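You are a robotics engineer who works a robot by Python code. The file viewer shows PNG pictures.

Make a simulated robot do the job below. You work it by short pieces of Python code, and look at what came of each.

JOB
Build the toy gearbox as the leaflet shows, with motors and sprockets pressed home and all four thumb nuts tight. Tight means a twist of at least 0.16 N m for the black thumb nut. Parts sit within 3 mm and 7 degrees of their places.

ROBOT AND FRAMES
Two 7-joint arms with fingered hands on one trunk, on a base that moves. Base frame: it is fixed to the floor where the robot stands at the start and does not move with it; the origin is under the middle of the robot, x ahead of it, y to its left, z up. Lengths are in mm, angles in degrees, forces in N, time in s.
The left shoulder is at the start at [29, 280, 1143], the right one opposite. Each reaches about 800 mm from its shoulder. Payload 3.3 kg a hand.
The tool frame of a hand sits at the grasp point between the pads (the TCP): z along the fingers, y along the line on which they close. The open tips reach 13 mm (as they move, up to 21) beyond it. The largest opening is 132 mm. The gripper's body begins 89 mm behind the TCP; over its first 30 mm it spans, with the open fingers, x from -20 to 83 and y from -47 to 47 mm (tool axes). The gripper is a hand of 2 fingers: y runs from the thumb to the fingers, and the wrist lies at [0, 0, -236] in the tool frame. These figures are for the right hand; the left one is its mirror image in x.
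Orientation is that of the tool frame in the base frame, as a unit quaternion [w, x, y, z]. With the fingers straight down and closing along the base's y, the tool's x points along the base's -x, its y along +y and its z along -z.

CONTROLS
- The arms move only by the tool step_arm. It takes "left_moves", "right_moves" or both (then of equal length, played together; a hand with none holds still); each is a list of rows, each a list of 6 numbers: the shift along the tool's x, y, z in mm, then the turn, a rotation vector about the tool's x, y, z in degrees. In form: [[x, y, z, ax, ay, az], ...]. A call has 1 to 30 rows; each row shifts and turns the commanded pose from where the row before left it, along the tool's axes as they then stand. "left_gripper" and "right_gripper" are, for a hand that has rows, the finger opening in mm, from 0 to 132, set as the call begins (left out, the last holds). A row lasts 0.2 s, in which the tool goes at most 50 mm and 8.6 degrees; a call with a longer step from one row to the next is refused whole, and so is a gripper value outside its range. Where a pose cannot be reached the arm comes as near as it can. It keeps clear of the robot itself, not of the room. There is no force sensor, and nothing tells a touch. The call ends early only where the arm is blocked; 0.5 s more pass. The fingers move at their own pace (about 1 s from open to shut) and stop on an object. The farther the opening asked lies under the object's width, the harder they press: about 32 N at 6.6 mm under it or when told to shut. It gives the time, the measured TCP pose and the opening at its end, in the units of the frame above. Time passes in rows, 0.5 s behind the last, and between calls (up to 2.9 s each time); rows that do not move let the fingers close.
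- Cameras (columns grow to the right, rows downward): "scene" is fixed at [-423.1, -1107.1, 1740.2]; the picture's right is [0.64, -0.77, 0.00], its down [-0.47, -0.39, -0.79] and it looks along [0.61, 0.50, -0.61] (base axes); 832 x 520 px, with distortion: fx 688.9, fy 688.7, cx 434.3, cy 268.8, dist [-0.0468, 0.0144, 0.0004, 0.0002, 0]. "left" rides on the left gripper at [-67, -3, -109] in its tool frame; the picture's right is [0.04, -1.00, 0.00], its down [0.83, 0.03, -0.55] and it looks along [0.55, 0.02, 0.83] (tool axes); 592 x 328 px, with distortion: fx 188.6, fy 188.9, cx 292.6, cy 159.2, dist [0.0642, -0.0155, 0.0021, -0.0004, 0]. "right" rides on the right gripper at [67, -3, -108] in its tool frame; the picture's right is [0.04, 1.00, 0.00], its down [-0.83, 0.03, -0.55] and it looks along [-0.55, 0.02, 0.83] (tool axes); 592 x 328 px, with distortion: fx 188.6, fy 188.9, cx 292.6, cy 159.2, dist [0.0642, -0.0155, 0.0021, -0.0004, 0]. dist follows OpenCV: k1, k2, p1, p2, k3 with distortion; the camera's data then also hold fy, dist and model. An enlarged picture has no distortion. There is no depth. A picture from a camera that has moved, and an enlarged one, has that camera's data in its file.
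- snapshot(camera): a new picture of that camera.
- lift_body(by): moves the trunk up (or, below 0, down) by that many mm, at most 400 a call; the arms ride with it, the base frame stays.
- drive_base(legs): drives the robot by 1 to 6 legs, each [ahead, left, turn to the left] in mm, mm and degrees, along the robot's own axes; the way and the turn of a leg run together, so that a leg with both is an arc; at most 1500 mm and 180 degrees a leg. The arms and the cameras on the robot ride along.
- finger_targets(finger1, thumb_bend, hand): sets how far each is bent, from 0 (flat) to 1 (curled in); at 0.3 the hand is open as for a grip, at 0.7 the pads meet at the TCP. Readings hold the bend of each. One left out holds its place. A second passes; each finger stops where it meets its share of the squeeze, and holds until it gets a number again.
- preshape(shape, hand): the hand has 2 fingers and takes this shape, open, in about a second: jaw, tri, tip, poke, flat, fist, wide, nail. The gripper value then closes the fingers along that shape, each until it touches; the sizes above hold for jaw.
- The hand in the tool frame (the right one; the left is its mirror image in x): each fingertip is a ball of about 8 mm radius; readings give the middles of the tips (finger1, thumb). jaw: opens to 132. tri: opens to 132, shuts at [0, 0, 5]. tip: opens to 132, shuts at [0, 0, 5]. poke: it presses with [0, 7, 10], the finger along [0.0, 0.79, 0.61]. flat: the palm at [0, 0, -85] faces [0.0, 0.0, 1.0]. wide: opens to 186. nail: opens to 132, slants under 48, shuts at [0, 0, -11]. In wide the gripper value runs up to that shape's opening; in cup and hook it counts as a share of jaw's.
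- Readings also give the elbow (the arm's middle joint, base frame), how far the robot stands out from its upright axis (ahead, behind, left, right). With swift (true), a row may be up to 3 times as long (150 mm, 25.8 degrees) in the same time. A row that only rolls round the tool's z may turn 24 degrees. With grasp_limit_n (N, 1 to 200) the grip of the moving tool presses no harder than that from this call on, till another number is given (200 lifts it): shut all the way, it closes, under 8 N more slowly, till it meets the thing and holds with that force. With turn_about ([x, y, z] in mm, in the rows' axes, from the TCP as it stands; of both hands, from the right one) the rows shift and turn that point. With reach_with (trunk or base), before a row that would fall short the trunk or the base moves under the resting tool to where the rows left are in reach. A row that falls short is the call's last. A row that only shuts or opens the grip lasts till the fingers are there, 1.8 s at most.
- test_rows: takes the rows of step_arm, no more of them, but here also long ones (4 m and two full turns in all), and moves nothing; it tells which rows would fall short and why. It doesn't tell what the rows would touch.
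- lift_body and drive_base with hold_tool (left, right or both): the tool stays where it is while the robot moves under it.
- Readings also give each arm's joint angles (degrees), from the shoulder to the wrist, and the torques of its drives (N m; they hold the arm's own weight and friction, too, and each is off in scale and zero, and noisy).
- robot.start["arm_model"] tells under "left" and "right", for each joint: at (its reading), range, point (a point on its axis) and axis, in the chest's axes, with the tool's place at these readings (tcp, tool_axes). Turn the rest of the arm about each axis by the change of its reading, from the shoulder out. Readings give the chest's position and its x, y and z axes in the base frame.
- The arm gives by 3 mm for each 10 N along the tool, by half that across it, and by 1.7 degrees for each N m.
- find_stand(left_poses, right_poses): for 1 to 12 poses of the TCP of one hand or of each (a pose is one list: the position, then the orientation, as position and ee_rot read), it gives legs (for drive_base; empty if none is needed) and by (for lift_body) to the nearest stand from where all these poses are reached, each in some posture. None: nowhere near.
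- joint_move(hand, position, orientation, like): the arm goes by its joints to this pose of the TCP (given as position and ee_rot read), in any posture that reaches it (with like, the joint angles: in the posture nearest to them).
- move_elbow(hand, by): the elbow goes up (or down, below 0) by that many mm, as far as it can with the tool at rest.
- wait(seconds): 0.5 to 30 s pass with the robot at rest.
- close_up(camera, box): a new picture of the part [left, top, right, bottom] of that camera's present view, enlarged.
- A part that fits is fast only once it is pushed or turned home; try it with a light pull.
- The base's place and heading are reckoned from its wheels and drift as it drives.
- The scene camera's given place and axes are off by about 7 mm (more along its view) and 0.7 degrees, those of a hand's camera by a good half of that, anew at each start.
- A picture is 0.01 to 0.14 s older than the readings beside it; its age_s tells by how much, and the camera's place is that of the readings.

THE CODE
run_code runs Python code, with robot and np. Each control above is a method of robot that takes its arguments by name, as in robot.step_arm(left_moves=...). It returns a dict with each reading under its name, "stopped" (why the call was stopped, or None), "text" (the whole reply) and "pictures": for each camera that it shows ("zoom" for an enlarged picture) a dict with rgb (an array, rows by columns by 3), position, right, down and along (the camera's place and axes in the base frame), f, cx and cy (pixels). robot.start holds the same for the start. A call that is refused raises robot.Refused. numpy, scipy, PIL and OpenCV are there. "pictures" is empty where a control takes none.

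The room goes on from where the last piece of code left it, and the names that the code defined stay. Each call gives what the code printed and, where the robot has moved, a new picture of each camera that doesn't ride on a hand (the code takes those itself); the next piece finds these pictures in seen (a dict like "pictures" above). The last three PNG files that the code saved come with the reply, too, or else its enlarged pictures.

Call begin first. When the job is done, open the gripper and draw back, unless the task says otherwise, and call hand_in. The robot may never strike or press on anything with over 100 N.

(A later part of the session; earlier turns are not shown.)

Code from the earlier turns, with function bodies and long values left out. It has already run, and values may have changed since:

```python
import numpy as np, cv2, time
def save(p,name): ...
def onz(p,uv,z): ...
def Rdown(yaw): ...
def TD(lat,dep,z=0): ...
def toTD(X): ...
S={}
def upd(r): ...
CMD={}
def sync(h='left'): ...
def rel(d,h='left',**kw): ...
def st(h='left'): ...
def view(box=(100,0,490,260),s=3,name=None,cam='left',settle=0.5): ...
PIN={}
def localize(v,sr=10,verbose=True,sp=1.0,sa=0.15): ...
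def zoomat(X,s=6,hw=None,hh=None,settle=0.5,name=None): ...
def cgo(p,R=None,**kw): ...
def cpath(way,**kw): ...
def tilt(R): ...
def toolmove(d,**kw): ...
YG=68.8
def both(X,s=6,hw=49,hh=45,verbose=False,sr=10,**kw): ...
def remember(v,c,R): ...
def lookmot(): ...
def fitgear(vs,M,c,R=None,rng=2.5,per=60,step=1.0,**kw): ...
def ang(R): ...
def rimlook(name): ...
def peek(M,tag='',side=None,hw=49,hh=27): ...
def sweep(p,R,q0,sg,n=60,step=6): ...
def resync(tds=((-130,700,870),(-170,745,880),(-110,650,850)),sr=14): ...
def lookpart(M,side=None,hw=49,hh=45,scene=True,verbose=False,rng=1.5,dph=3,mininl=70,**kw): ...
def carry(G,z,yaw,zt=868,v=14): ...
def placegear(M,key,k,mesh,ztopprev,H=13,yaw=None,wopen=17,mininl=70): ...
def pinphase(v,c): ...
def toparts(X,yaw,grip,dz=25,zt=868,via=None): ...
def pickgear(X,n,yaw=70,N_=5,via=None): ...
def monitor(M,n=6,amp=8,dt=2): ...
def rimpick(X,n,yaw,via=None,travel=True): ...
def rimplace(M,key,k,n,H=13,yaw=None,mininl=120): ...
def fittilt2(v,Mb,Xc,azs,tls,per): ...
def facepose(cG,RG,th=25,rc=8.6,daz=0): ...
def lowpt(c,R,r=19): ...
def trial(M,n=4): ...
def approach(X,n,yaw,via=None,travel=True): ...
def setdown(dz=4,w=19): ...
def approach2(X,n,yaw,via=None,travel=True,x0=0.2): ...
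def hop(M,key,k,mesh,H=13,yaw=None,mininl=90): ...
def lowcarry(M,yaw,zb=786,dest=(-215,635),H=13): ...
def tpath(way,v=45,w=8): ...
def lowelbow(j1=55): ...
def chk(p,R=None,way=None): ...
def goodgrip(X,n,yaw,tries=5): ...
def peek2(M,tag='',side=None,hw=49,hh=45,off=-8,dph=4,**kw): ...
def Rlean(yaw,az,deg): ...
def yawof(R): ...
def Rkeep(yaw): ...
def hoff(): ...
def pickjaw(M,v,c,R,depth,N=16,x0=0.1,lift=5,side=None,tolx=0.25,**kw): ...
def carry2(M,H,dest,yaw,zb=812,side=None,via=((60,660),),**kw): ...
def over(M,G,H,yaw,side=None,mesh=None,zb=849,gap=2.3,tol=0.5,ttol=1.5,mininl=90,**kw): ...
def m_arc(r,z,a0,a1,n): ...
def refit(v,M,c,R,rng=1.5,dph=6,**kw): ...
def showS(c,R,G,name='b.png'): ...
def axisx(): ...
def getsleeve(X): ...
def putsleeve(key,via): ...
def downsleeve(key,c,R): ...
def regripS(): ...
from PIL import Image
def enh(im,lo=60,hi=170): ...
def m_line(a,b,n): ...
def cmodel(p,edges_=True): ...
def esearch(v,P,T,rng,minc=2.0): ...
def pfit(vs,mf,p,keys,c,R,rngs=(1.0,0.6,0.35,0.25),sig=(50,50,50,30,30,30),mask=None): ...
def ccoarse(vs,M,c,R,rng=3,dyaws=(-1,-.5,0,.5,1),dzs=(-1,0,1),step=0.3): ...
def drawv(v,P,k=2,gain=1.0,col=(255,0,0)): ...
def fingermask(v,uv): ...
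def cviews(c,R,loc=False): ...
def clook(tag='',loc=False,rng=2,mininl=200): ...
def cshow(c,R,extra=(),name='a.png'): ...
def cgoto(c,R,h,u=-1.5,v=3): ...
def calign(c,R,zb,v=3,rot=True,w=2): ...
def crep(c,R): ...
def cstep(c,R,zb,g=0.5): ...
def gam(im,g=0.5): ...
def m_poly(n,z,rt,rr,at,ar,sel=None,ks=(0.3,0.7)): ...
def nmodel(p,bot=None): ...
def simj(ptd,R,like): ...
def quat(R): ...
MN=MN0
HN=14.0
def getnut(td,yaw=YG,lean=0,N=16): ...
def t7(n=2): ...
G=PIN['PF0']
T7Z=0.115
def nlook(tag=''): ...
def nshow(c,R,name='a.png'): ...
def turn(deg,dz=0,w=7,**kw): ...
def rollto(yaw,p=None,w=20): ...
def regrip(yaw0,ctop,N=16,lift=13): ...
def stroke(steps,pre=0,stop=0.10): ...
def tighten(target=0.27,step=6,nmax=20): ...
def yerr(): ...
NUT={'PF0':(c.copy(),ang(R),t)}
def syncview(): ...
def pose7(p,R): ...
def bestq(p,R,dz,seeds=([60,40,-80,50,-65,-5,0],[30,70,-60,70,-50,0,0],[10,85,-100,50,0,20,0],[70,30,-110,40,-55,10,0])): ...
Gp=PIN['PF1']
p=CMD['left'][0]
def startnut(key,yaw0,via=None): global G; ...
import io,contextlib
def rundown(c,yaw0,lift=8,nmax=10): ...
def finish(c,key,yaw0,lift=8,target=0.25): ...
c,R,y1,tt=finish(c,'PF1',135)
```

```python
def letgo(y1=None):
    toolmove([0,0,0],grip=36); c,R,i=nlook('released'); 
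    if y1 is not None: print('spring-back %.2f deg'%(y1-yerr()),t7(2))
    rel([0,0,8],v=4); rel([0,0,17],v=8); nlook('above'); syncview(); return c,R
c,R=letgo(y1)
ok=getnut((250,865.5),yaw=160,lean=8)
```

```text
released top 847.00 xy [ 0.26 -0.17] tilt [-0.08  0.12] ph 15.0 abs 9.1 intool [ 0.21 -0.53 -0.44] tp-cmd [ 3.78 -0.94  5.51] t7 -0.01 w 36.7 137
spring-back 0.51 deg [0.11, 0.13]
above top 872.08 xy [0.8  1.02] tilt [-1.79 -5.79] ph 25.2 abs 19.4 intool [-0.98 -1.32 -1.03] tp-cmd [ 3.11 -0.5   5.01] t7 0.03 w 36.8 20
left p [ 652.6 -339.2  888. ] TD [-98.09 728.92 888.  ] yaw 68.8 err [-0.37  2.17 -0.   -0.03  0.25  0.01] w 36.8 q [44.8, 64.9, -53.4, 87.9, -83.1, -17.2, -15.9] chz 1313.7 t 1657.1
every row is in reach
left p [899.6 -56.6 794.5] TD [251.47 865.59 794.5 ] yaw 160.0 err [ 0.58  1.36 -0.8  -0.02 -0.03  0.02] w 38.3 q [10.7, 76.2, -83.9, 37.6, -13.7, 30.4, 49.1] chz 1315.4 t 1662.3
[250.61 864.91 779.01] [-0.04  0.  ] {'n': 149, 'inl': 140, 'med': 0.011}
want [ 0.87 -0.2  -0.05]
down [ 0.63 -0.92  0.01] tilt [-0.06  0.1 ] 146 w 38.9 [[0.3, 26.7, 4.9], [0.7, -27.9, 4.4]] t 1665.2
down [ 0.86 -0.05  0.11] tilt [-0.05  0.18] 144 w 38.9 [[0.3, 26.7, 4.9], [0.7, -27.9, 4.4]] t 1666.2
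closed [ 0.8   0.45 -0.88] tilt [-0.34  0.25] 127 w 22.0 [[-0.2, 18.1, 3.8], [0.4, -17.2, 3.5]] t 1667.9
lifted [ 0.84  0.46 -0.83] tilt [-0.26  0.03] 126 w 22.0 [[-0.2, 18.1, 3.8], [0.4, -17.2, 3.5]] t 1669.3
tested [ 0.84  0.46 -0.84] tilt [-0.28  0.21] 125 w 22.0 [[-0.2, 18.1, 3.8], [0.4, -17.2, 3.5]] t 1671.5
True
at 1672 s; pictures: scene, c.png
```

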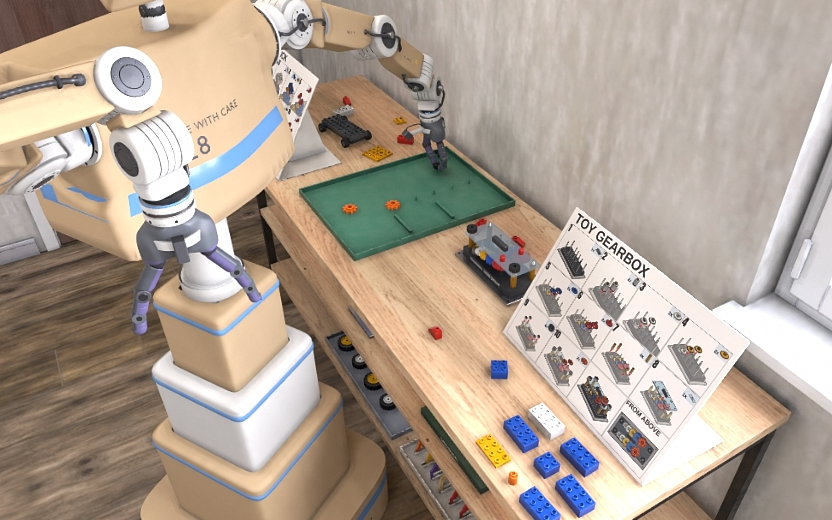

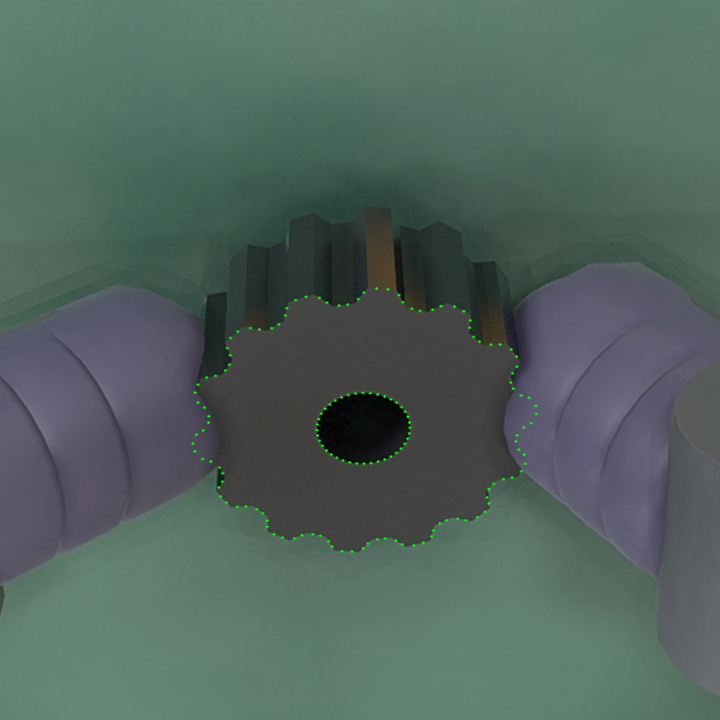

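```python
def startnut(key,yaw0,via=None,steps=(110,)):
    global G
    G=PIN[key]
    if via is not None: ok=carry2(MN,HN,(-60,670),yaw0,zb=795,via=via,off=-3); print(ok); assert ok
    c,R=over(MN,G,HN,yaw0,zb=856,gap=2.0,tol=0.65,ttol=0.8,mininl=90); syncview(); S['yawu']=yawof(CMD['left'][1])
    for k,dz in enumerate((2.5,2.5,1.2,1.0,0.8,0.8,0.8)):
        off=G[:2]-(c+R@[0,0,-HN])[:2]
        rel(np.r_[off*0.5,-dz],v=1.5); c,R,i=nlook('dn%d'%k); give=c[2]-(CMD['left'][0][2]+0.8)
        assert np.abs(tilt(R)).max()<3 and i['inl']>90
        if give>1.3 and c[2]<851.5: break
    print('give',give); assert c[2]<851.6
    S['Rn']=R; c,R,t=stroke(steps); st(); nshow(c,R); return c,R
def upright():
    toolmove([0,0,0],grip=36); rel([0,0,16],v=6); cgo(CMD['left'][0],Rdown(S['yawu']),w=4)
def rundown(c,yaw0,lift=14,nmax=10,steps=(110,70)):
    for k in range(nmax):
        with contextlib.redirect_stdout(io.StringIO()): c,R=regrip(yaw0,c[2],N=18,lift=lift)
        c0=c.copy(); c,R,t=stroke(steps,pre=0.3,stop=0.085)
        if t<-0.085 and c[2]<847.9: return c,R
        assert c[2]<c0[2]+0.1 and np.abs(tilt(R)).max()<2
    raise RuntimeError('not seated')
c,R=startnut('PB0',135,via=((120,760),))
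upright(); st()
```

```text
carried [ 0.86  0.47 -0.62] tilt [-0.29  0.21] 125 w 21.9 [[-0.2, 18.1, 3.8], [0.4, -17.2, 3.5]] t 1677.0
left p [ 608.2 -284.3  806.1] TD [-61.47 668.55 806.1 ] yaw 135.2 err [-1.87 -0.89 -1.95 -0.11  0.24  0.18] w 21.9 q [32.7, 70.0, -71.5, 104.7, -52.1, -32.1, 56.1] chz 1315.6 t 1677.0
True
{'n': 127, 'inl': 124, 'med': 0.011} in tool [ 0.86  0.48 -0.63] tp-cmd [-1.34  0.07 -0.41] w 21.9
part-goal lat -1.28 dep 0.03 z 14.19 tilt [-0.31  0.16]
{'n': 127, 'inl': 124, 'med': 0.011} in tool [ 0.86  0.49 -0.64] tp-cmd [-1.25 -0.18 -0.32] w 21.9
part-goal lat 0.11 dep -0.22 z 2.09 tilt [-0.08 -0.14]
dn0 top 854.33 xy [ 0.69 -0.15] tilt [-0.11 -0.15] ph 18.2 abs 24.7 intool [ 0.87  0.48 -0.61] tp-cmd [ 0.66 -0.02 -0.65] t7 0.00 w 21.9 124
dn1 top 851.84 xy [0.14 0.44] tilt [-0.27  0.3 ] ph 18.2 abs 24.7 intool [ 0.88  0.55 -0.62] tp-cmd [ 0.54  0.53 -0.66] t7 0.00 w 21.9 123
dn2 top 851.00 xy [-0.17  0.14] tilt [-0.17  0.08] ph 18.2 abs 24.8 intool [ 1.05  0.44 -0.63] tp-cmd [ 0.29  0.22 -0.33] t7 0.00 w 21.7 121
dn3 top 851.10 xy [-0.02  0.06] tilt [-0.14  0.15] ph 18.2 abs 24.7 intool [ 0.85  0.47 -0.93] tp-cmd [0.3  0.42 0.5 ] t7 -0.01 w 21.7 124
dn4 top 851.02 xy [-0.04  0.06] tilt [-0.09  0.14] ph 18.2 abs 24.7 intool [ 0.84  0.39 -1.28] tp-cmd [0.2  0.46 0.88] t7 0.01 w 21.8 126
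give 1.4643430719971775
  torques [-0.04]
  yaw 25 top 850.81 xy [-0.11 -0.02] tilt [-0.09 -0.02] ph 19.3 abs 18.3 intool [ 1.33  0.07 -1.29] tp-cmd [0.69 0.5  0.89] t7 -0.04 w 21.8 127
left p [ 685.4 -385.9  847.9] TD [-130.91  775.6   847.9 ] yaw 24.7 err [ 0.72  0.3  -0.55  0.06  0.24 -0.41] w 21.8 q [64.2, 57.6, -88.0, 58.0, -63.7, 7.0, -75.9] chz 1316.1 t 1691.1
left p [ 685.8 -384.8  864.6] TD [-129.74  775.6   864.6 ] yaw 25.0 err [ 1.12  1.4   0.15 -0.14  0.09 -0.12] w 36.8 q [67.2, 57.7, -88.1, 66.5, -68.6, -4.0, -67.7] chz 1316.0 t 1694.0
at 1694 s; pictures: scene, c.png, b.png, a.png
```

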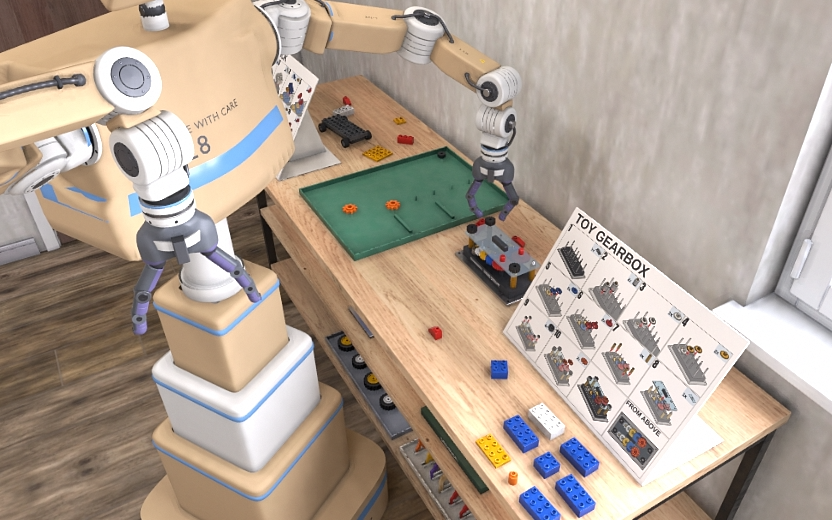

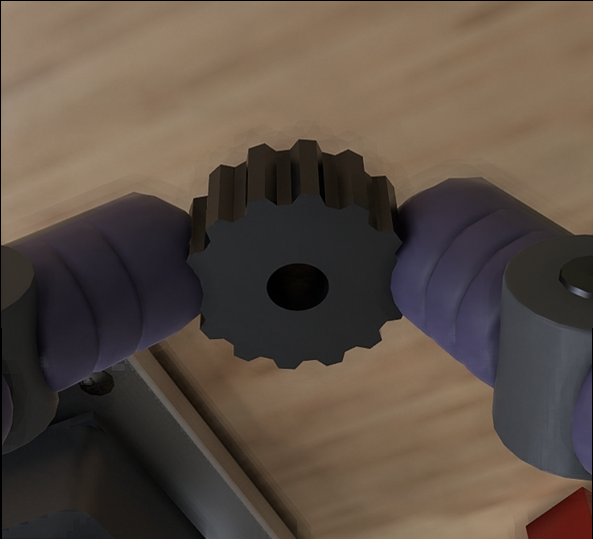

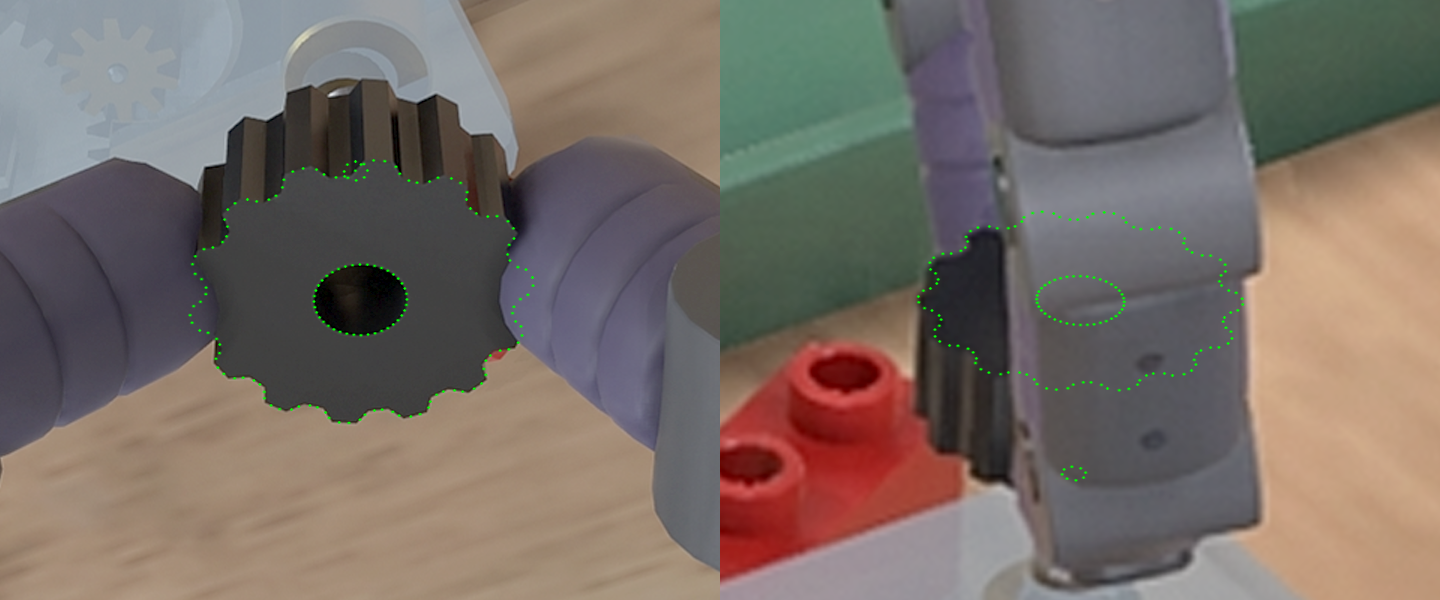

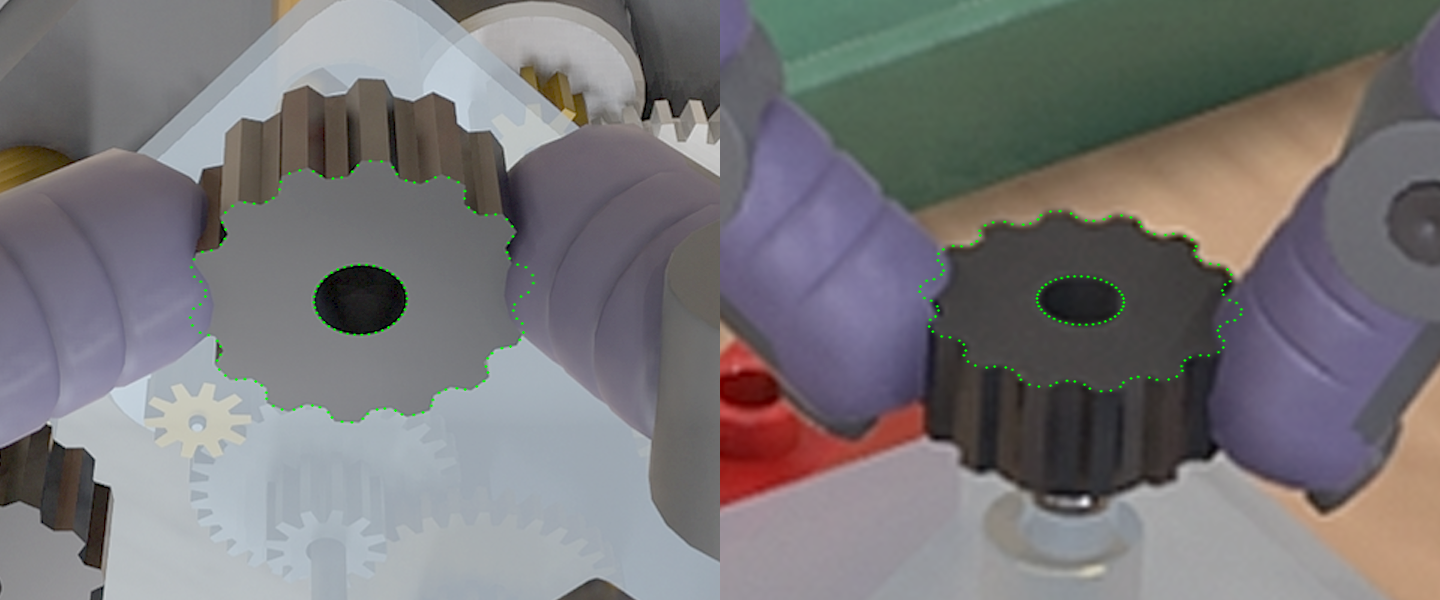

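```python
def finish(c,key,yaw0=28,lift=14,target=0.25):
    for k in range(4):
        with contextlib.redirect_stdout(io.StringIO()): c,R=regrip(yaw0,c[2],N=40,lift=lift)
        c,R,t=tighten(target,step=9,nmax=8)
        if t>target-0.01: break
    y1=yerr(); tt=-(np.mean(t7(3))-T7Z); nshow(c,R)
    NUT[key]=(c.copy(),ang(R),tt); return c,R,y1,tt
c,R=rundown(c,135)
c,R,y1,tt=finish(c,'PB0'); print(S['yawu'],tt); st()
```

```text
torques [-0.03, -0.07]
  yaw -45 top 850.08 xy [-0.07 -0.09] tilt [-0.02 -0.05] ph 12.1 abs 18.2 intool [ 0.56 -0.05 -0.68] tp-cmd [ 1.79  0.46 -0.39] t7 -0.04 w 21.5 130
  torques [-0.06, -0.04]
  yaw -45 top 849.48 xy [-0.03 -0.17] tilt [-0.08  0.05] ph 11.9 abs 18.1 intool [0.34 0.12 0.67] tp-cmd [1.82 0.58 0.36] t7 0.00 w 21.0 124
  torques [-0.06, -0.04]
  yaw -45 top 848.95 xy [ 0.  -0.2] tilt [-0.03  0.1 ] ph 11.8 abs 18.2 intool [0.42 0.02 0.53] tp-cmd [2.58 1.29 0.85] t7 0.00 w 21.7 125
  torques [-0.04, -0.06]
  yaw -45 top 848.55 xy [-0.02 -0.19] tilt [-0.07  0.05] ph 11.6 abs 18.0 intool [ 0.48 -0.14  0.02] tp-cmd [2.7  0.94 1.34] t7 -0.01 w 22.2 126
  torques [-0.03, -0.07]
  yaw -45 top 848.05 xy [-0.03 -0.23] tilt [-0.03 -0.01] ph 11.7 abs 17.8 intool [ 0.19 -0.37  0.24] tp-cmd [2.47 0.9  1.98] t7 -0.03 w 19.1 127
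  torques [-0.04, -0.04]
  yaw -45 top 847.69 xy [-0.04 -0.11] tilt [ 0.02 -0.14] ph 11.9 abs 18.3 intool [ 0.81 -0.16 -1.17] tp-cmd [3.39 0.61 1.87] t7 0.00 w 17.8 116
  torques [-0.04, -0.03]
  yaw -45 top 847.21 xy [-0.04 -0.2 ] tilt [-0.   -0.09] ph 12.1 abs 18.7 intool [ 0.27 -1.58 -0.53] tp-cmd [3.48 0.42 3.1 ] t7 0.00 w 14.8 111
  torques [-0.17]
  yaw 25 top 847.05 xy [-0.09 -0.06] tilt [-0.16 -0.12] ph 16.3 abs 15.7 intool [ 0.51 -0.83 -0.22] tp-cmd [ 3.57 -0.3   3.92] t7 -0.15 w 20.7 119
  yaw 19 T=0.120 top 847.01 xy [-0.12 -0.06] tilt [-0.22 -0.1 ] ph 20.6 abs 14.2 intool [-1.3   0.37 -0.61] tp-cmd [ 2.92 -0.53  3.27] t7 -0.12 w 21.1 121
  yaw 10 T=0.170 top 847.11 xy [-0.12 -0.01] tilt [-0.25 -0.21] ph 21.5 abs 6.1 intool [-1.33  0.17 -0.72] tp-cmd [ 3.08 -0.6   3.27] t7 -0.15 w 21.0 118
  yaw 1 T=0.195 top 847.14 xy [-0.11 -0.03] tilt [-0.3  -0.33] ph 22.3 abs 23.8 intool [-1.5   0.2  -0.71] tp-cmd [ 3.   -0.78  3.29] t7 -0.18 w 21.0 121
  yaw -8 T=0.165 top 847.05 xy [-0.09 -0.05] tilt [-0.06 -0.3 ] ph 0.9 abs 19.2 intool [-0.73  0.02 -0.63] tp-cmd [ 3.36 -0.07  3.28] t7 -0.15 w 21.0 121
  yaw -17 T=0.190 top 846.87 xy [-0.06 -0.08] tilt [-0.09 -0.14] ph 3.4 abs 12.9 intool [-0.59 -0.14 -0.45] tp-cmd [3.56 0.01 3.29] t7 -0.21 w 20.1 121
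  yaw -26 T=0.225 top 846.85 xy [-0.06 -0.06] tilt [-0.06 -0.12] ph 4.7 abs 5.1 intool [-0.86 -0.17 -0.43] tp-cmd [ 3.62 -0.24  3.29] t7 -0.23 w 20.1 115
  yaw -35 T=0.270 top 846.96 xy [ 0.01 -0.21] tilt [-0.04 -0.12] ph 6.2 abs 23.3 intool [-0.56 -0.03 -0.33] tp-cmd [ 3.47 -0.13  3.5 ] t7 -0.24 w 20.0 120
-35 0.2516666666666667
left p [ 682.9 -385.1  846.7] TD [-131.01  772.98  846.7 ] yaw -34.3 err [0.21 3.82 3.57 0.   0.   0.7 ] w 20.0 q [81.4, 54.3, -119.9, 69.5, -53.1, 7.1, -115.8] chz 1312.6 t 1841.0
at 1841 s; pictures: scene, a.png
```

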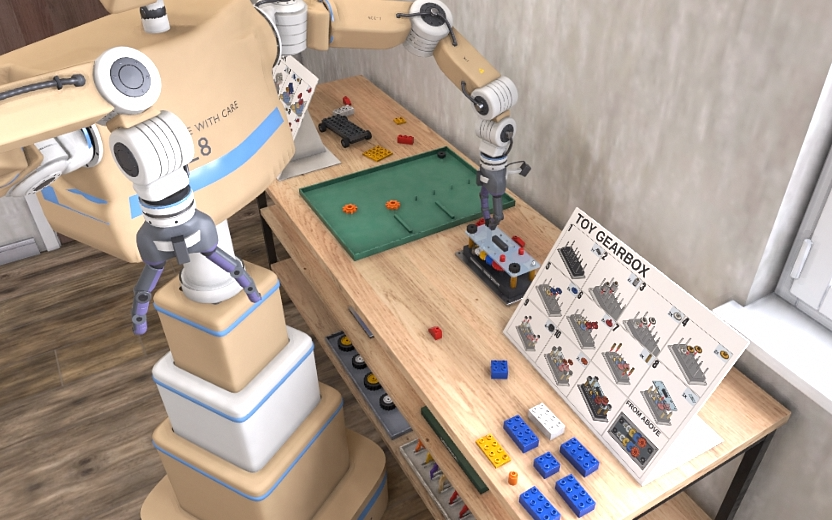

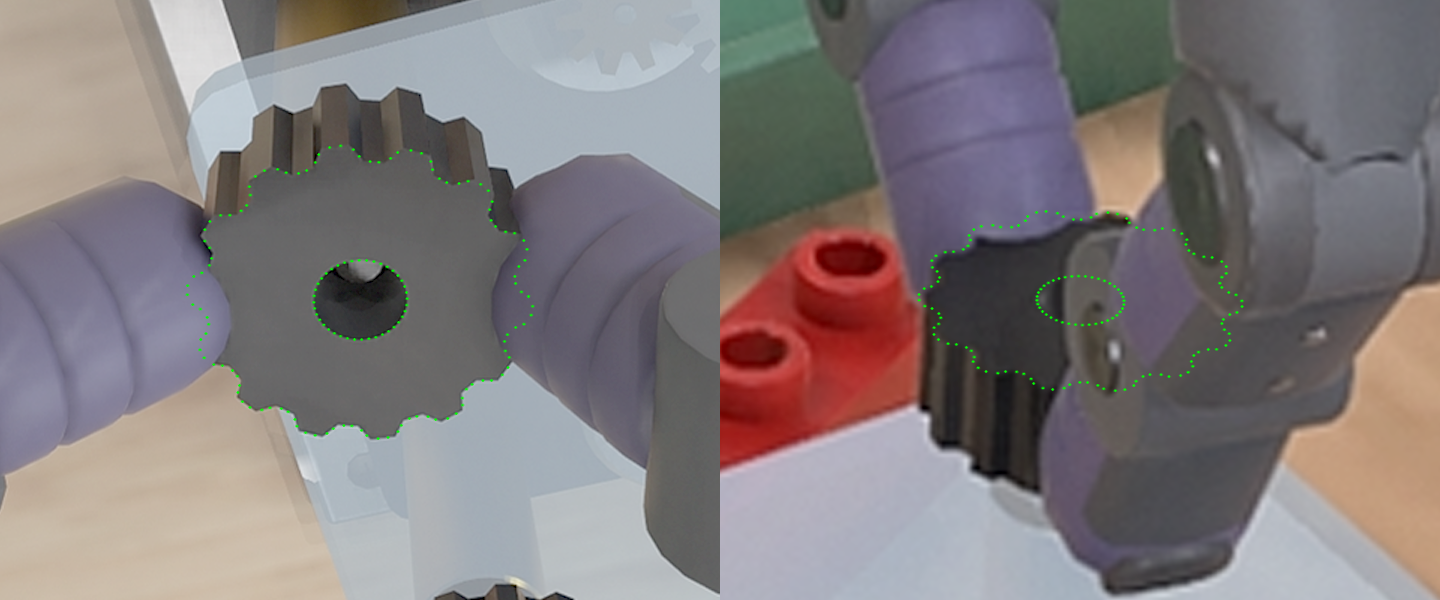

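```python
def letgo(y1=None,w=36):
    toolmove([0,0,0],grip=w); c,R,i=nlook('released'); 
    if y1 is not None: print('spring-back %.2f deg'%(y1-yerr()),t7(2))
    rel([0,0,8],v=4); rel([0,0,17],v=8); S['wz']=(*both(c),None); syncview(); return c,R
c,R=letgo(y1)
rollto(YG); cgo(TD(-100,730,888),Rdown(YG)); lowelbow()
cpath([(TD(60,720,875),Rdown(YG+30)),(TD(190,770,865),Rlean(160,185,10))],grip=33); st()
r=robot.lift_body(by=-90,hold_tool='left'); upd(r); print(r['stopped']); st()
X=TD(304.6,913.2,779.3); RR=Rlean(190,190,15)
way=[(TD(280,870,835),RR),(X+[0,0,30]+TD(-4,-8),RR)]
print(tpath(way), tpath(way+[(X,RR)]))
```

```text
released top 846.97 xy [-0.03 -0.1 ] tilt [-0.05 -0.22] ph 7.4 abs 24.1 intool [-0.43 -0.08 -0.11] tp-cmd [3.44 0.13 3.74] t7 -0.01 w 37.6 137
spring-back 0.46 deg [0.11, 0.11]
left p [ 654.2 -342.7  888.9] TD [-100.84  731.61  888.9 ] yaw 68.7 err [ 1.23 -1.33  0.9   0.06 -0.09 -0.15] w 37.7 q [52.0, 66.7, -63.3, 89.6, -80.4, -14.4, -13.5] chz 1307.4 t 1848.9
left p [788.4 -80.8 862.7] TD [191.04 769.16 862.7 ] yaw 159.6 err [-0.44  1.26 -2.3  -0.29 -0.04 -0.14] w 33.3 q [27.4, 104.5, -90.5, 99.9, -24.9, -5.9, 57.1] chz 1301.7 t 1852.4
None
left p [790.3 -80.2 864.8] TD [192.25 770.74 864.8 ] yaw 159.6 err [ 1.46  1.86 -0.2  -0.29 -0.04 -0.14] w 33.3 q [31.7, 118.9, -82.1, 109.7, -36.2, -0.6, 57.0] chz 1215.3 t 1854.3
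every row is in reach every row is in reach
at 1854 s; pictures: scene, 6255_zoom.png, 6256_zoom.png, 6257_zoom.png
```

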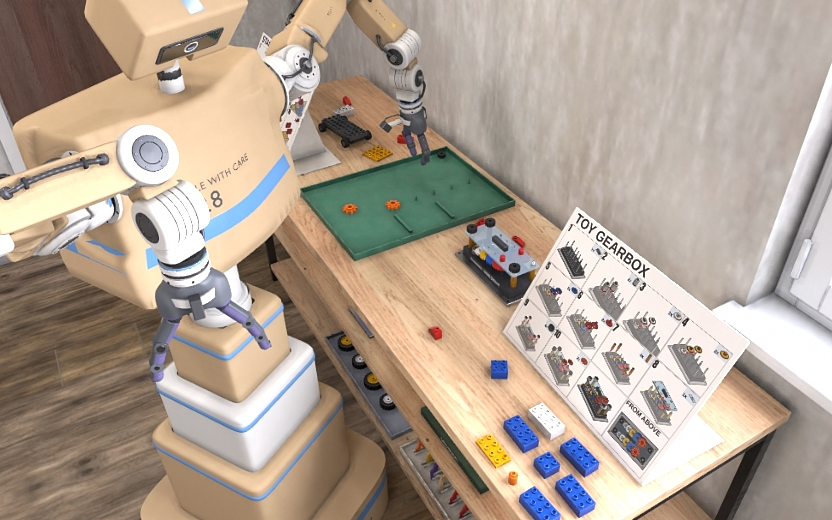

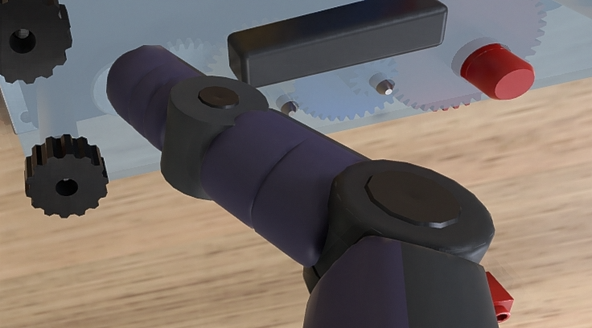

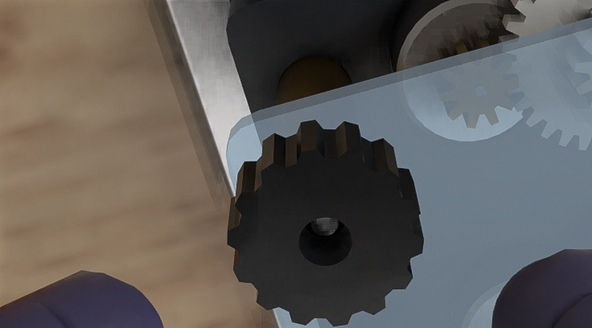

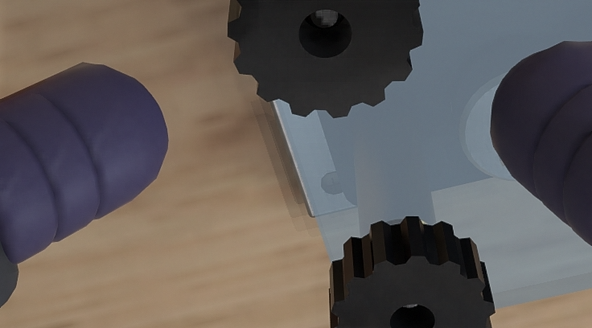

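```python
cpath([(TD(280,865,835),RR),(X+[0,0,35]+TD(-8,-22),RR)],v=15); st()
w=view((150,20,440,240),4); v=zoomat(X,6,60,50,settle=0)
c,R,i=fitgear([v],MN,X,rng=4.5,per=360/14,step=1.5); print(toTD(c),tilt(R),i); Xn=c.copy()
L=[np.array([TD(l,d,z) for l,d in zip(np.linspace(*ll,25),np.linspace(*dd,25))]) for ll,dd,z in (((335,335),(870,944),776),((260,335),(944,944),776),((240,380),(950,950),761.5))]
Image.fromarray(drawv(w,L,k=1,gain=1.4)).save('a.png')
```

```text
left p [939.4 -20.2 812.7] TD [299.2  890.71 812.7 ] yaw -170.3 err [ 0.42  2.62 -1.6  -0.01  0.01 -0.28] w 33.3 q [34.2, 98.7, -97.8, 60.2, -25.1, 19.5, 72.1] chz 1216.0 t 1857.2
[305.54 913.73 779.04] [ 0.04 -0.05] {'n': 149, 'inl': 143, 'med': 0.014}
at 1858 s; pictures: scene, a.png
```

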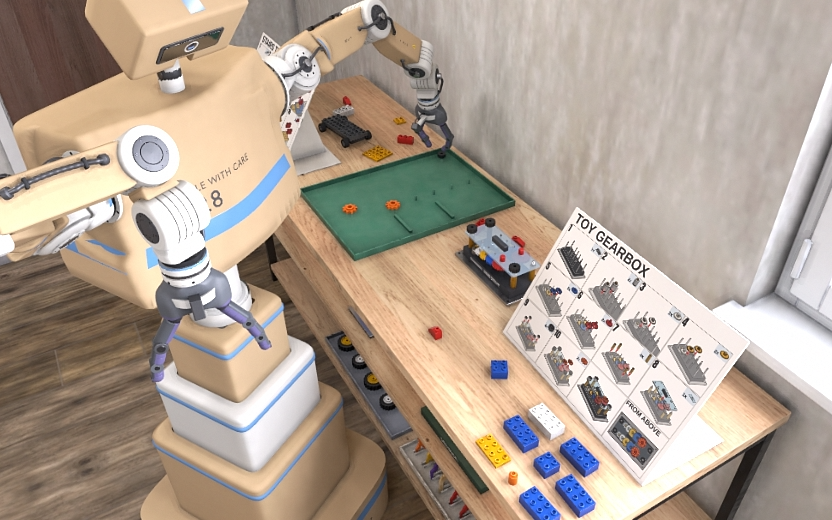

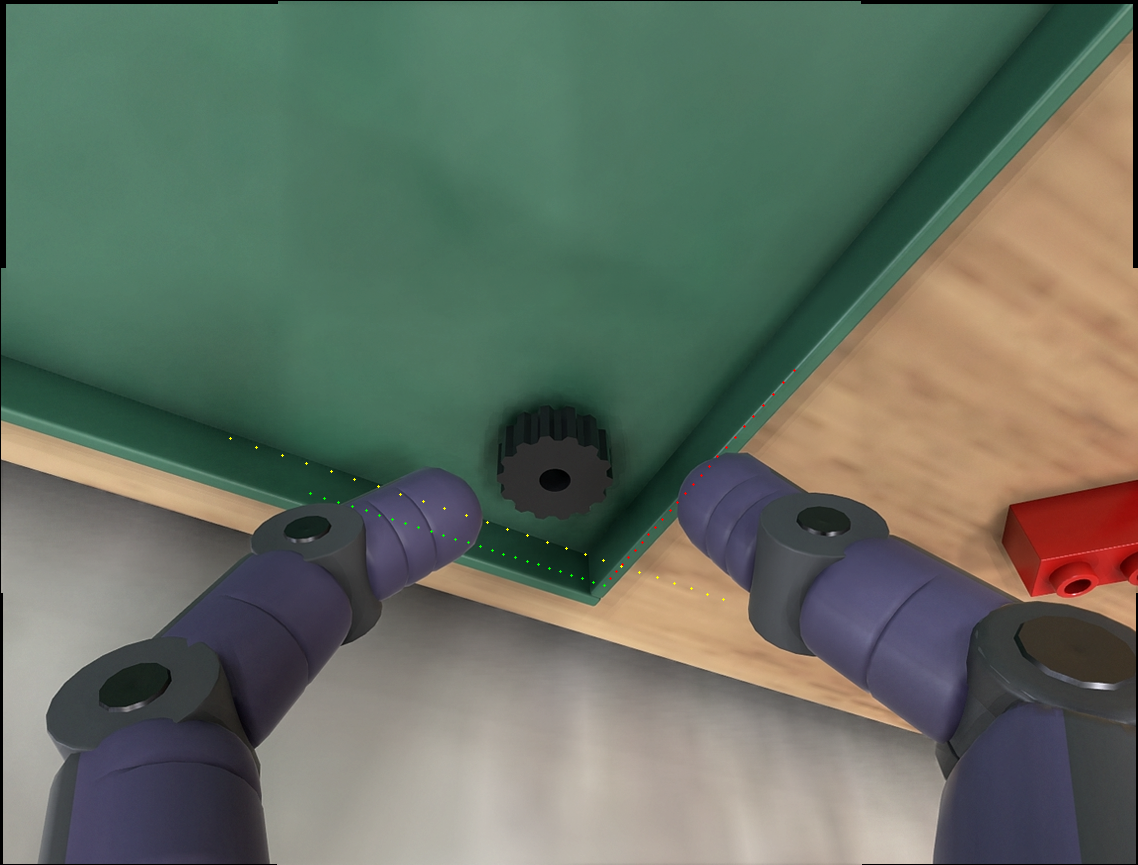

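```python
print(toTD(onz(w,np.array([600,632.]),761.5)), toTD(onz(w,np.array([596,596.]),776)))
RR=Rlean(207,207,14)
way=[(Xn+[0,0,16],RR)]; print(tpath(way+[(Xn,RR)])); cpath(way,v=8,w=4); st()
v=zoomat(Xn+[0,0,-3],6,49,45); c,R,i=fitgear([v],MN,Xn,rng=4.5,per=360/14,step=1.5); print(toTD(c),tilt(R),i); assert i['inl']>110
remember(v,c,R); want=np.array([0.2,-0.2,4.7])+CMD['left'][1].T@np.array([0,0,4.8-9]); toolmove(S['held'][0]-want,v=3); S['held']=(want,S['held'][1])
v,c,R=peek2(MN,'above',off=-3); save(v,'a.png')
c,R,ok=pickjaw(MN,v,c,R,4.6,N=16,off=-3,x0=0.2,tolx=0.35,lift=5); print(ok)
```

```text
[355.41 980.79 761.5 ] [335.49 948.94 776.  ]
every row is in reach
left p [963.1 -20.9 793.3] TD [306.57 913.24 793.3 ] yaw -153.0 err [-0.11  1.14 -1.74 -0.12  0.26  0.04] w 33.3 q [35.7, 81.6, -97.8, 27.6, -36.8, 33.3, 78.2] chz 1216.0 t 1859.2
[305.33 912.71 780.25] [-0.08  0.04] {'n': 151, 'inl': 146, 'med': 0.009}
above [-1.52  0.33  8.96] tilt [ 0.01 -0.  ] 143 w 33.3 [[0.0, 23.8, 4.9], [0.8, -25.2, 4.8]] t 1861.1
want [ 1.31 -0.2   0.24]
down [ 1.26 -0.59  0.18] tilt [0.07 0.1 ] 148 w 33.3 [[0.0, 23.8, 4.9], [0.8, -25.2, 4.8]] t 1862.5
closed [1.61 0.54 0.07] tilt [-0.3   0.69] 132 w 21.5 [[0.3, 18.8, 4.6], [-0.4, -16.6, 4.2]] t 1864.2
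lifted [1.64 0.49 0.15] tilt [-0.38  0.66] 134 w 21.5 [[0.3, 18.8, 4.6], [-0.4, -16.6, 4.2]] t 1865.5
tested [1.63 0.46 0.16] tilt [-0.48  0.66] 131 w 21.5 [[0.3, 18.8, 4.6], [-0.4, -16.6, 4.2]] t 1867.9
True
at 1868 s; pictures: scene, a.png, c.png
```

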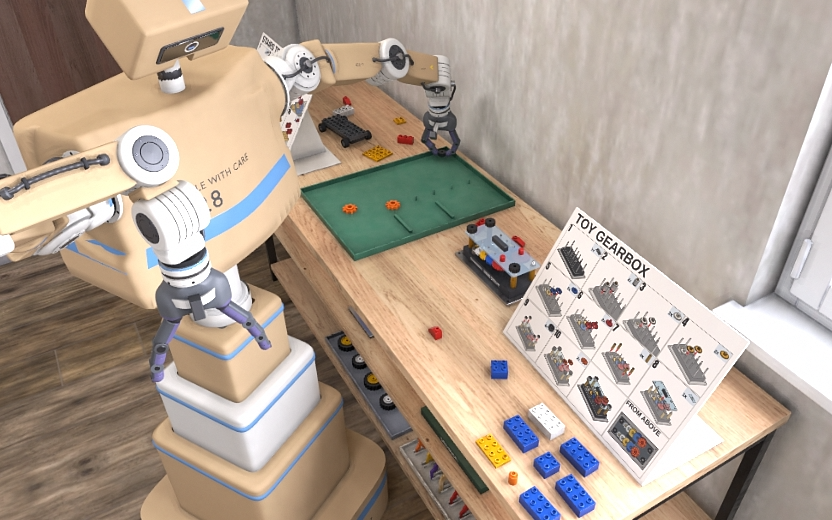

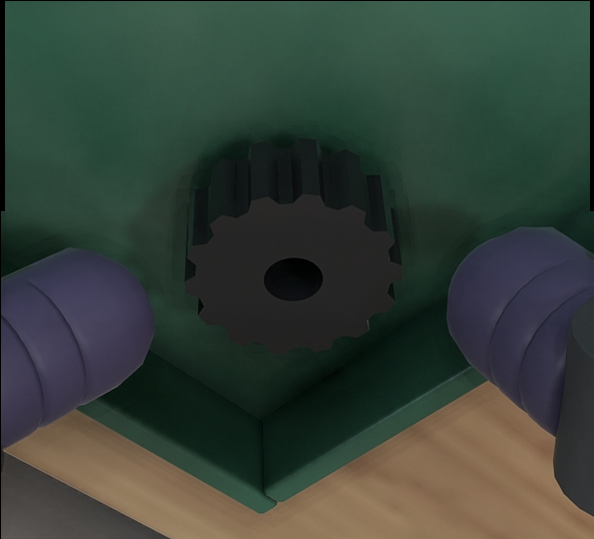

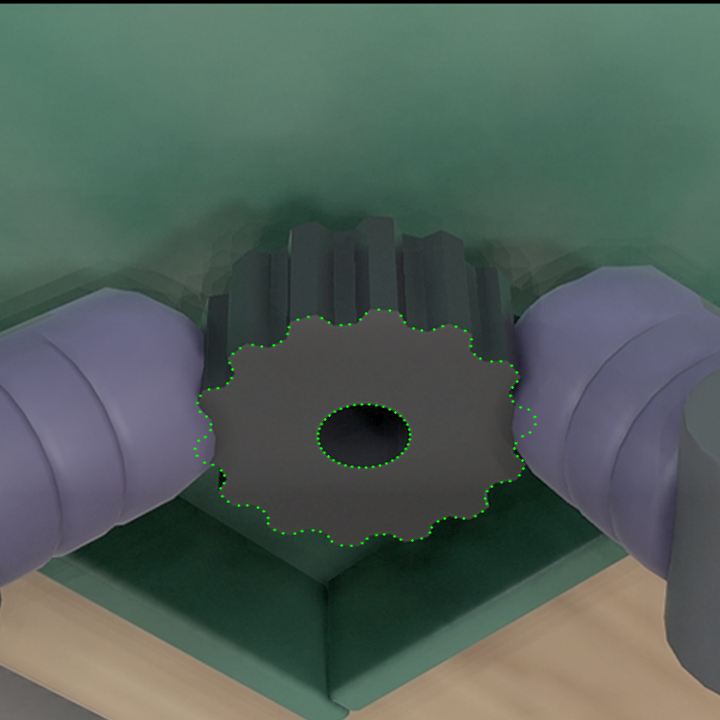

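```python
p=CMD['left'][0]
cpath([(np.r_[p[:2],800]+TD(-3,-3),None),(TD(250,840,812),Rkeep(190)),(TD(140,740,812),Rkeep(160))],v=18,w=5); st()
r=robot.lift_body(by=95,hold_tool='left'); upd(r); print(r['stopped']); st()
v,c,R=peek2(MN,'raised',off=-3)
print({k:S[k] for k in S if 'base' in k})
r=robot.drive_base(legs=[[79.6,-52.1,0]]); upd(r); print(r['stopped'],r['text'][:600]); 
```

```text
left p [ 743.9 -119.7  810. ] TD [139.36 740.47 810.  ] yaw 160.3 err [ 0.22 -0.76 -2.   -0.14 -0.08  0.26] w 22.2 q [30.5, 111.3, -89.2, 118.0, -23.4, -18.2, 61.9] chz 1214.3 t 1871.4
None
left p [ 743.9 -116.8  809.8] TD [142.09 739.49 809.8 ] yaw 159.7 err [ 0.22  2.14 -2.2  -0.15  0.14 -0.33] w 22.9 q [28.7, 93.5, -100.1, 102.2, -11.2, -20.7, 59.5] chz 1312.0 t 1873.5
raised [1.92 0.16 0.08] tilt [0.02 0.09] 132 w 23.0 [[-0.1, 17.7, 4.2], [0.4, -18.3, 4.1]] t 1874.0
{}
None clock: 1875.9
left_position: [707.2, -202.9, 810.6]
left_ee_rot: [0.022, 0.977, -0.174, 0.12]
left_grip_width: 22.8
left_shape: jaw
left_bend: [0.64, 0.63]
left_fingertips: [[-0.1, 17.7, 4.2], [0.4, -18.3, 4.1]]
left_joint angles: [28.7, 93.5, -100.1, 102.1, -11.2, -20.7, 59.5]
left_joint torques: [0.63, 11.13, 1.14, -0.22, -0.03, -0.17, 0.13]
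left_elbow: [652.2, -110.4, 1299.3]
right_position: [-132.1, -536.7, 1157.2]
right_ee_rot: [0.001, 0.851, 0.526, -0.001]
right_grip_width: 131.9
right_shape: jaw
right_bend: [0.3, 0.3]
right_fingertips: [[-0.5, 74.7, 5.8], [0.2, -73.4, 5.1]]
right_joint
at 1876 s; pictures: scene, 6318_zoom.png, 6319_zoom.png
```

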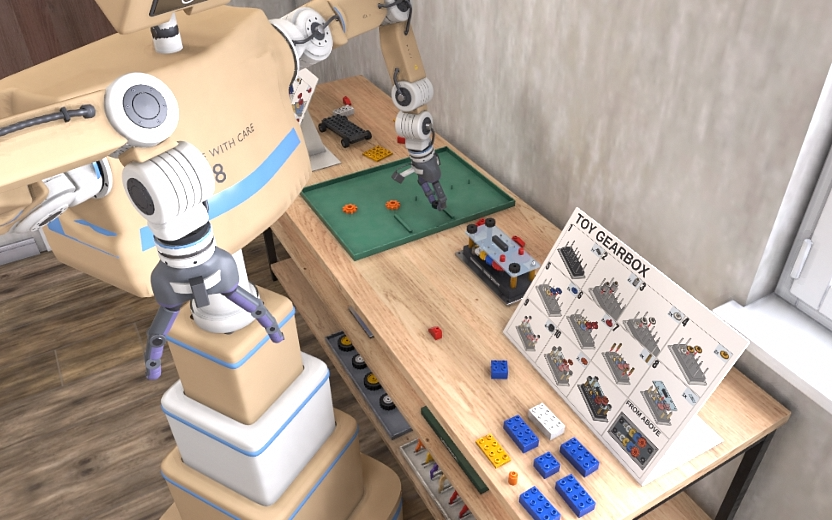

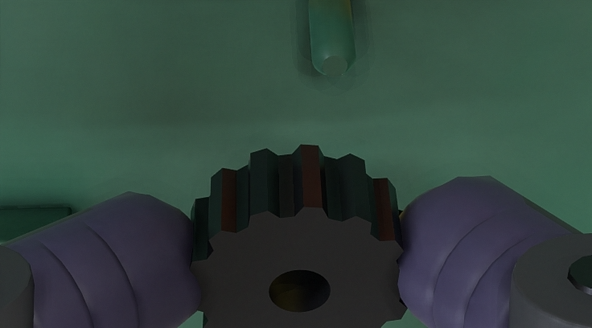

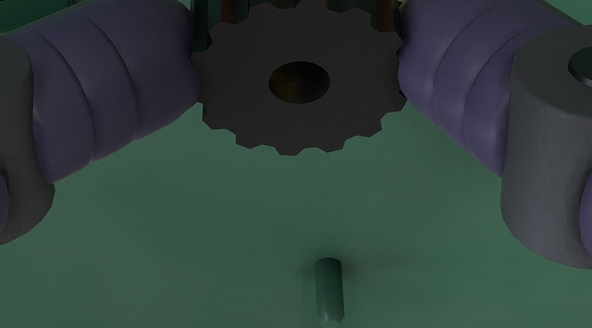

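```python
sync(); st()
p=CMD['left'][0]; cpath([(np.r_[p[:2],815],None),(TD(-70,665,815),Rkeep(135)),(TD(-130,660,870),Rkeep(110))],v=18,w=5); st()
w=view((100,0,490,230),3); raw=w['tp'].copy(); localize(w,sr=16); print(toTD(w['tp']-raw))
v,c,R=peek2(MN,'carried',off=-3); save(w,'a.png')
Gp=PIN['PB1']; p=CMD['left'][0]
print(tpath([(np.r_[Gp[:2],872],Rkeep(135)),(np.r_[Gp[:2],850],Rkeep(135)),(np.r_[Gp[:2],850],Rkeep(115))],w=8))
print(tpath([(np.r_[Gp[:2],872],Rdown(135)),(np.r_[Gp[:2],845],Rdown(135))]+[(np.r_[Gp[:2],845],Rdown(y)) for y in (75,15,-45)],w=20))
```

```text
left p [ 707.2 -202.9  810.6] TD [ 48.65 734.12 810.6 ] yaw 159.8 err [0. 0. 0. 0. 0. 0.] w 22.8 q [28.7, 93.5, -100.1, 102.1, -11.2, -20.7, 59.5] chz 1311.8 t 1875.9
left p [ 578.7 -345.4  872. ] TD [-128.95  661.49  872.  ] yaw 109.8 err [ 1.75  0.48  2.    0.03 -0.1  -0.21] w 22.8 q [41.4, 87.8, -83.7, 123.6, -40.2, -31.5, 31.0] chz 1311.5 t 1879.0
loc n=406 [ 1.24 -1.5   0.03 -0.02  0.   -0.05] med 0.15 tp-cmd [ 1.55 -1.47  0.41]
[-1.07  1.62  0.05]
carried [1.86 0.21 0.01] tilt [-0.13 -0.29] 131 w 22.8 [[-0.1, 17.7, 4.2], [0.4, -18.3, 4.1]] t 1880.0
every row is in reach
every row is in reach
at 1880 s; pictures: scene, a.png
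```

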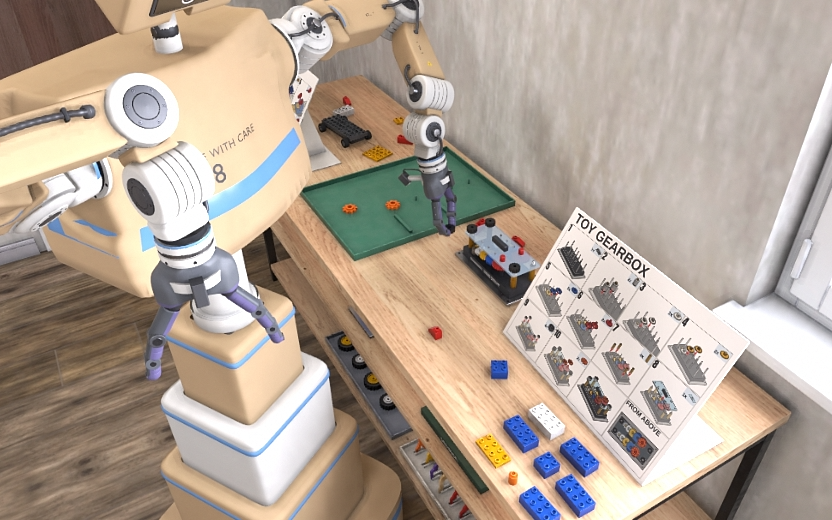

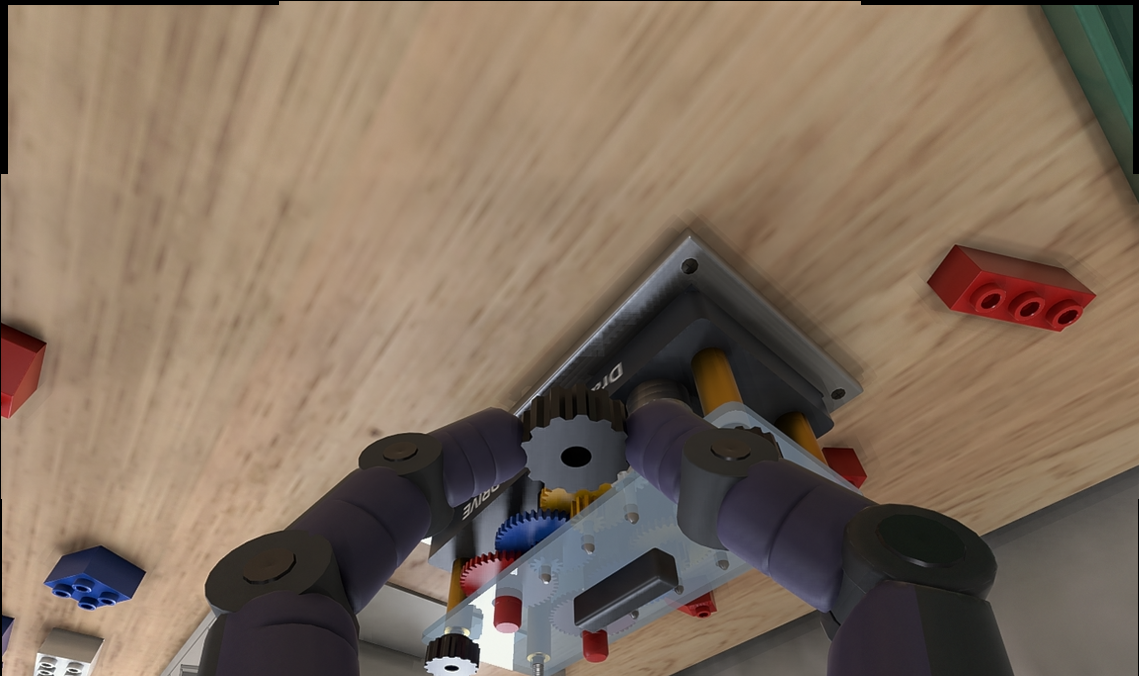

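```python
t=tpath([(np.r_[Gp[:2],872],Rkeep(135)),(np.r_[Gp[:2],850],Rkeep(135)),(np.r_[Gp[:2],850],Rkeep(25))],w=8); print(t); assert t.startswith('every')
c,R=startnut('PB1',135)
upright(); st()
```

```text
every row is in reach
{'n': 133, 'inl': 128, 'med': 0.014} in tool [1.98 0.21 0.23] tp-cmd [-1.41  0.73  0.37] w 22.8
part-goal lat -1.44 dep 0.85 z 14.59 tilt [-0.19  0.1 ]
{'n': 135, 'inl': 130, 'med': 0.013} in tool [1.98 0.2  0.24] tp-cmd [-1.25  1.16  0.06] w 22.8
part-goal lat 0.14 dep 0.49 z 1.69 tilt [ 0.05 -0.24]
dn0 top 854.13 xy [-0.57 -0.4 ] tilt [-0.04 -0.21] ph 19.1 abs 25.3 intool [1.96 0.2  0.2 ] tp-cmd [-0.67 -0.56 -0.68] t7 -0.01 w 22.8 129
dn1 top 852.48 xy [0.17 0.27] tilt [-0.5   0.72] ph 19.3 abs 25.5 intool [1.91 0.27 0.19] tp-cmd [-0.17  0.    0.18] t7 -0.01 w 22.8 127
dn2 top 851.00 xy [ 0.19 -0.12] tilt [-0.01  0.04] ph 19.3 abs 25.6 intool [1.7  0.27 0.14] tp-cmd [-0.1  -0.14 -0.1 ] t7 -0.01 w 22.8 128
dn3 top 850.98 xy [ 0.16 -0.08] tilt [0.01 0.04] ph 19.4 abs 25.6 intool [1.8  0.13 0.04] tp-cmd [-0.13 -0.29  0.75] t7 0.01 w 22.7 132
dn4 top 851.09 xy [ 0.18 -0.31] tilt [-0.04  0.13] ph 19.5 abs 25.7 intool [ 1.73  0.13 -0.96] tp-cmd [-0.16 -0.29  0.72] t7 0.03 w 23.1 123
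dn5 top 851.03 xy [ 0.12 -0.27] tilt [-0.1   0.11] ph 19.5 abs 0.0 intool [ 1.76  0.13 -1.14] tp-cmd [-0.14 -0.4   1.27] t7 0.03 w 23.3 125
give 2.0069589639230117
  torques [0.0]
  yaw 24 top 850.93 xy [ 0.2  -0.22] tilt [-0.04 -0.08] ph 23.2 abs 22.2 intool [ 1.95  0.24 -1.55] tp-cmd [-0.08 -0.23  1.03] t7 -0.03 w 23.0 124
left p [ 625.5 -539.5  849. ] TD [-295.72  771.27  849.  ] yaw 24.7 err [ 0.05  1.76  1.08 -0.01  0.15 -0.1 ] w 23.0 q [74.2, 41.7, -112.6, 37.4, -53.8, 31.4, -70.6] chz 1309.9 t 1896.0
left p [ 625.4 -541.1  864.5] TD [-297.26  771.72  864.5 ] yaw 25.1 err [-0.05  0.16  0.58  0.27 -0.17  0.28] w 36.0 q [79.7, 40.9, -111.8, 50.7, -62.2, 11.0, -61.4] chz 1311.2 t 1900.0
at 1900 s; pictures: scene, b.png, a.png
```

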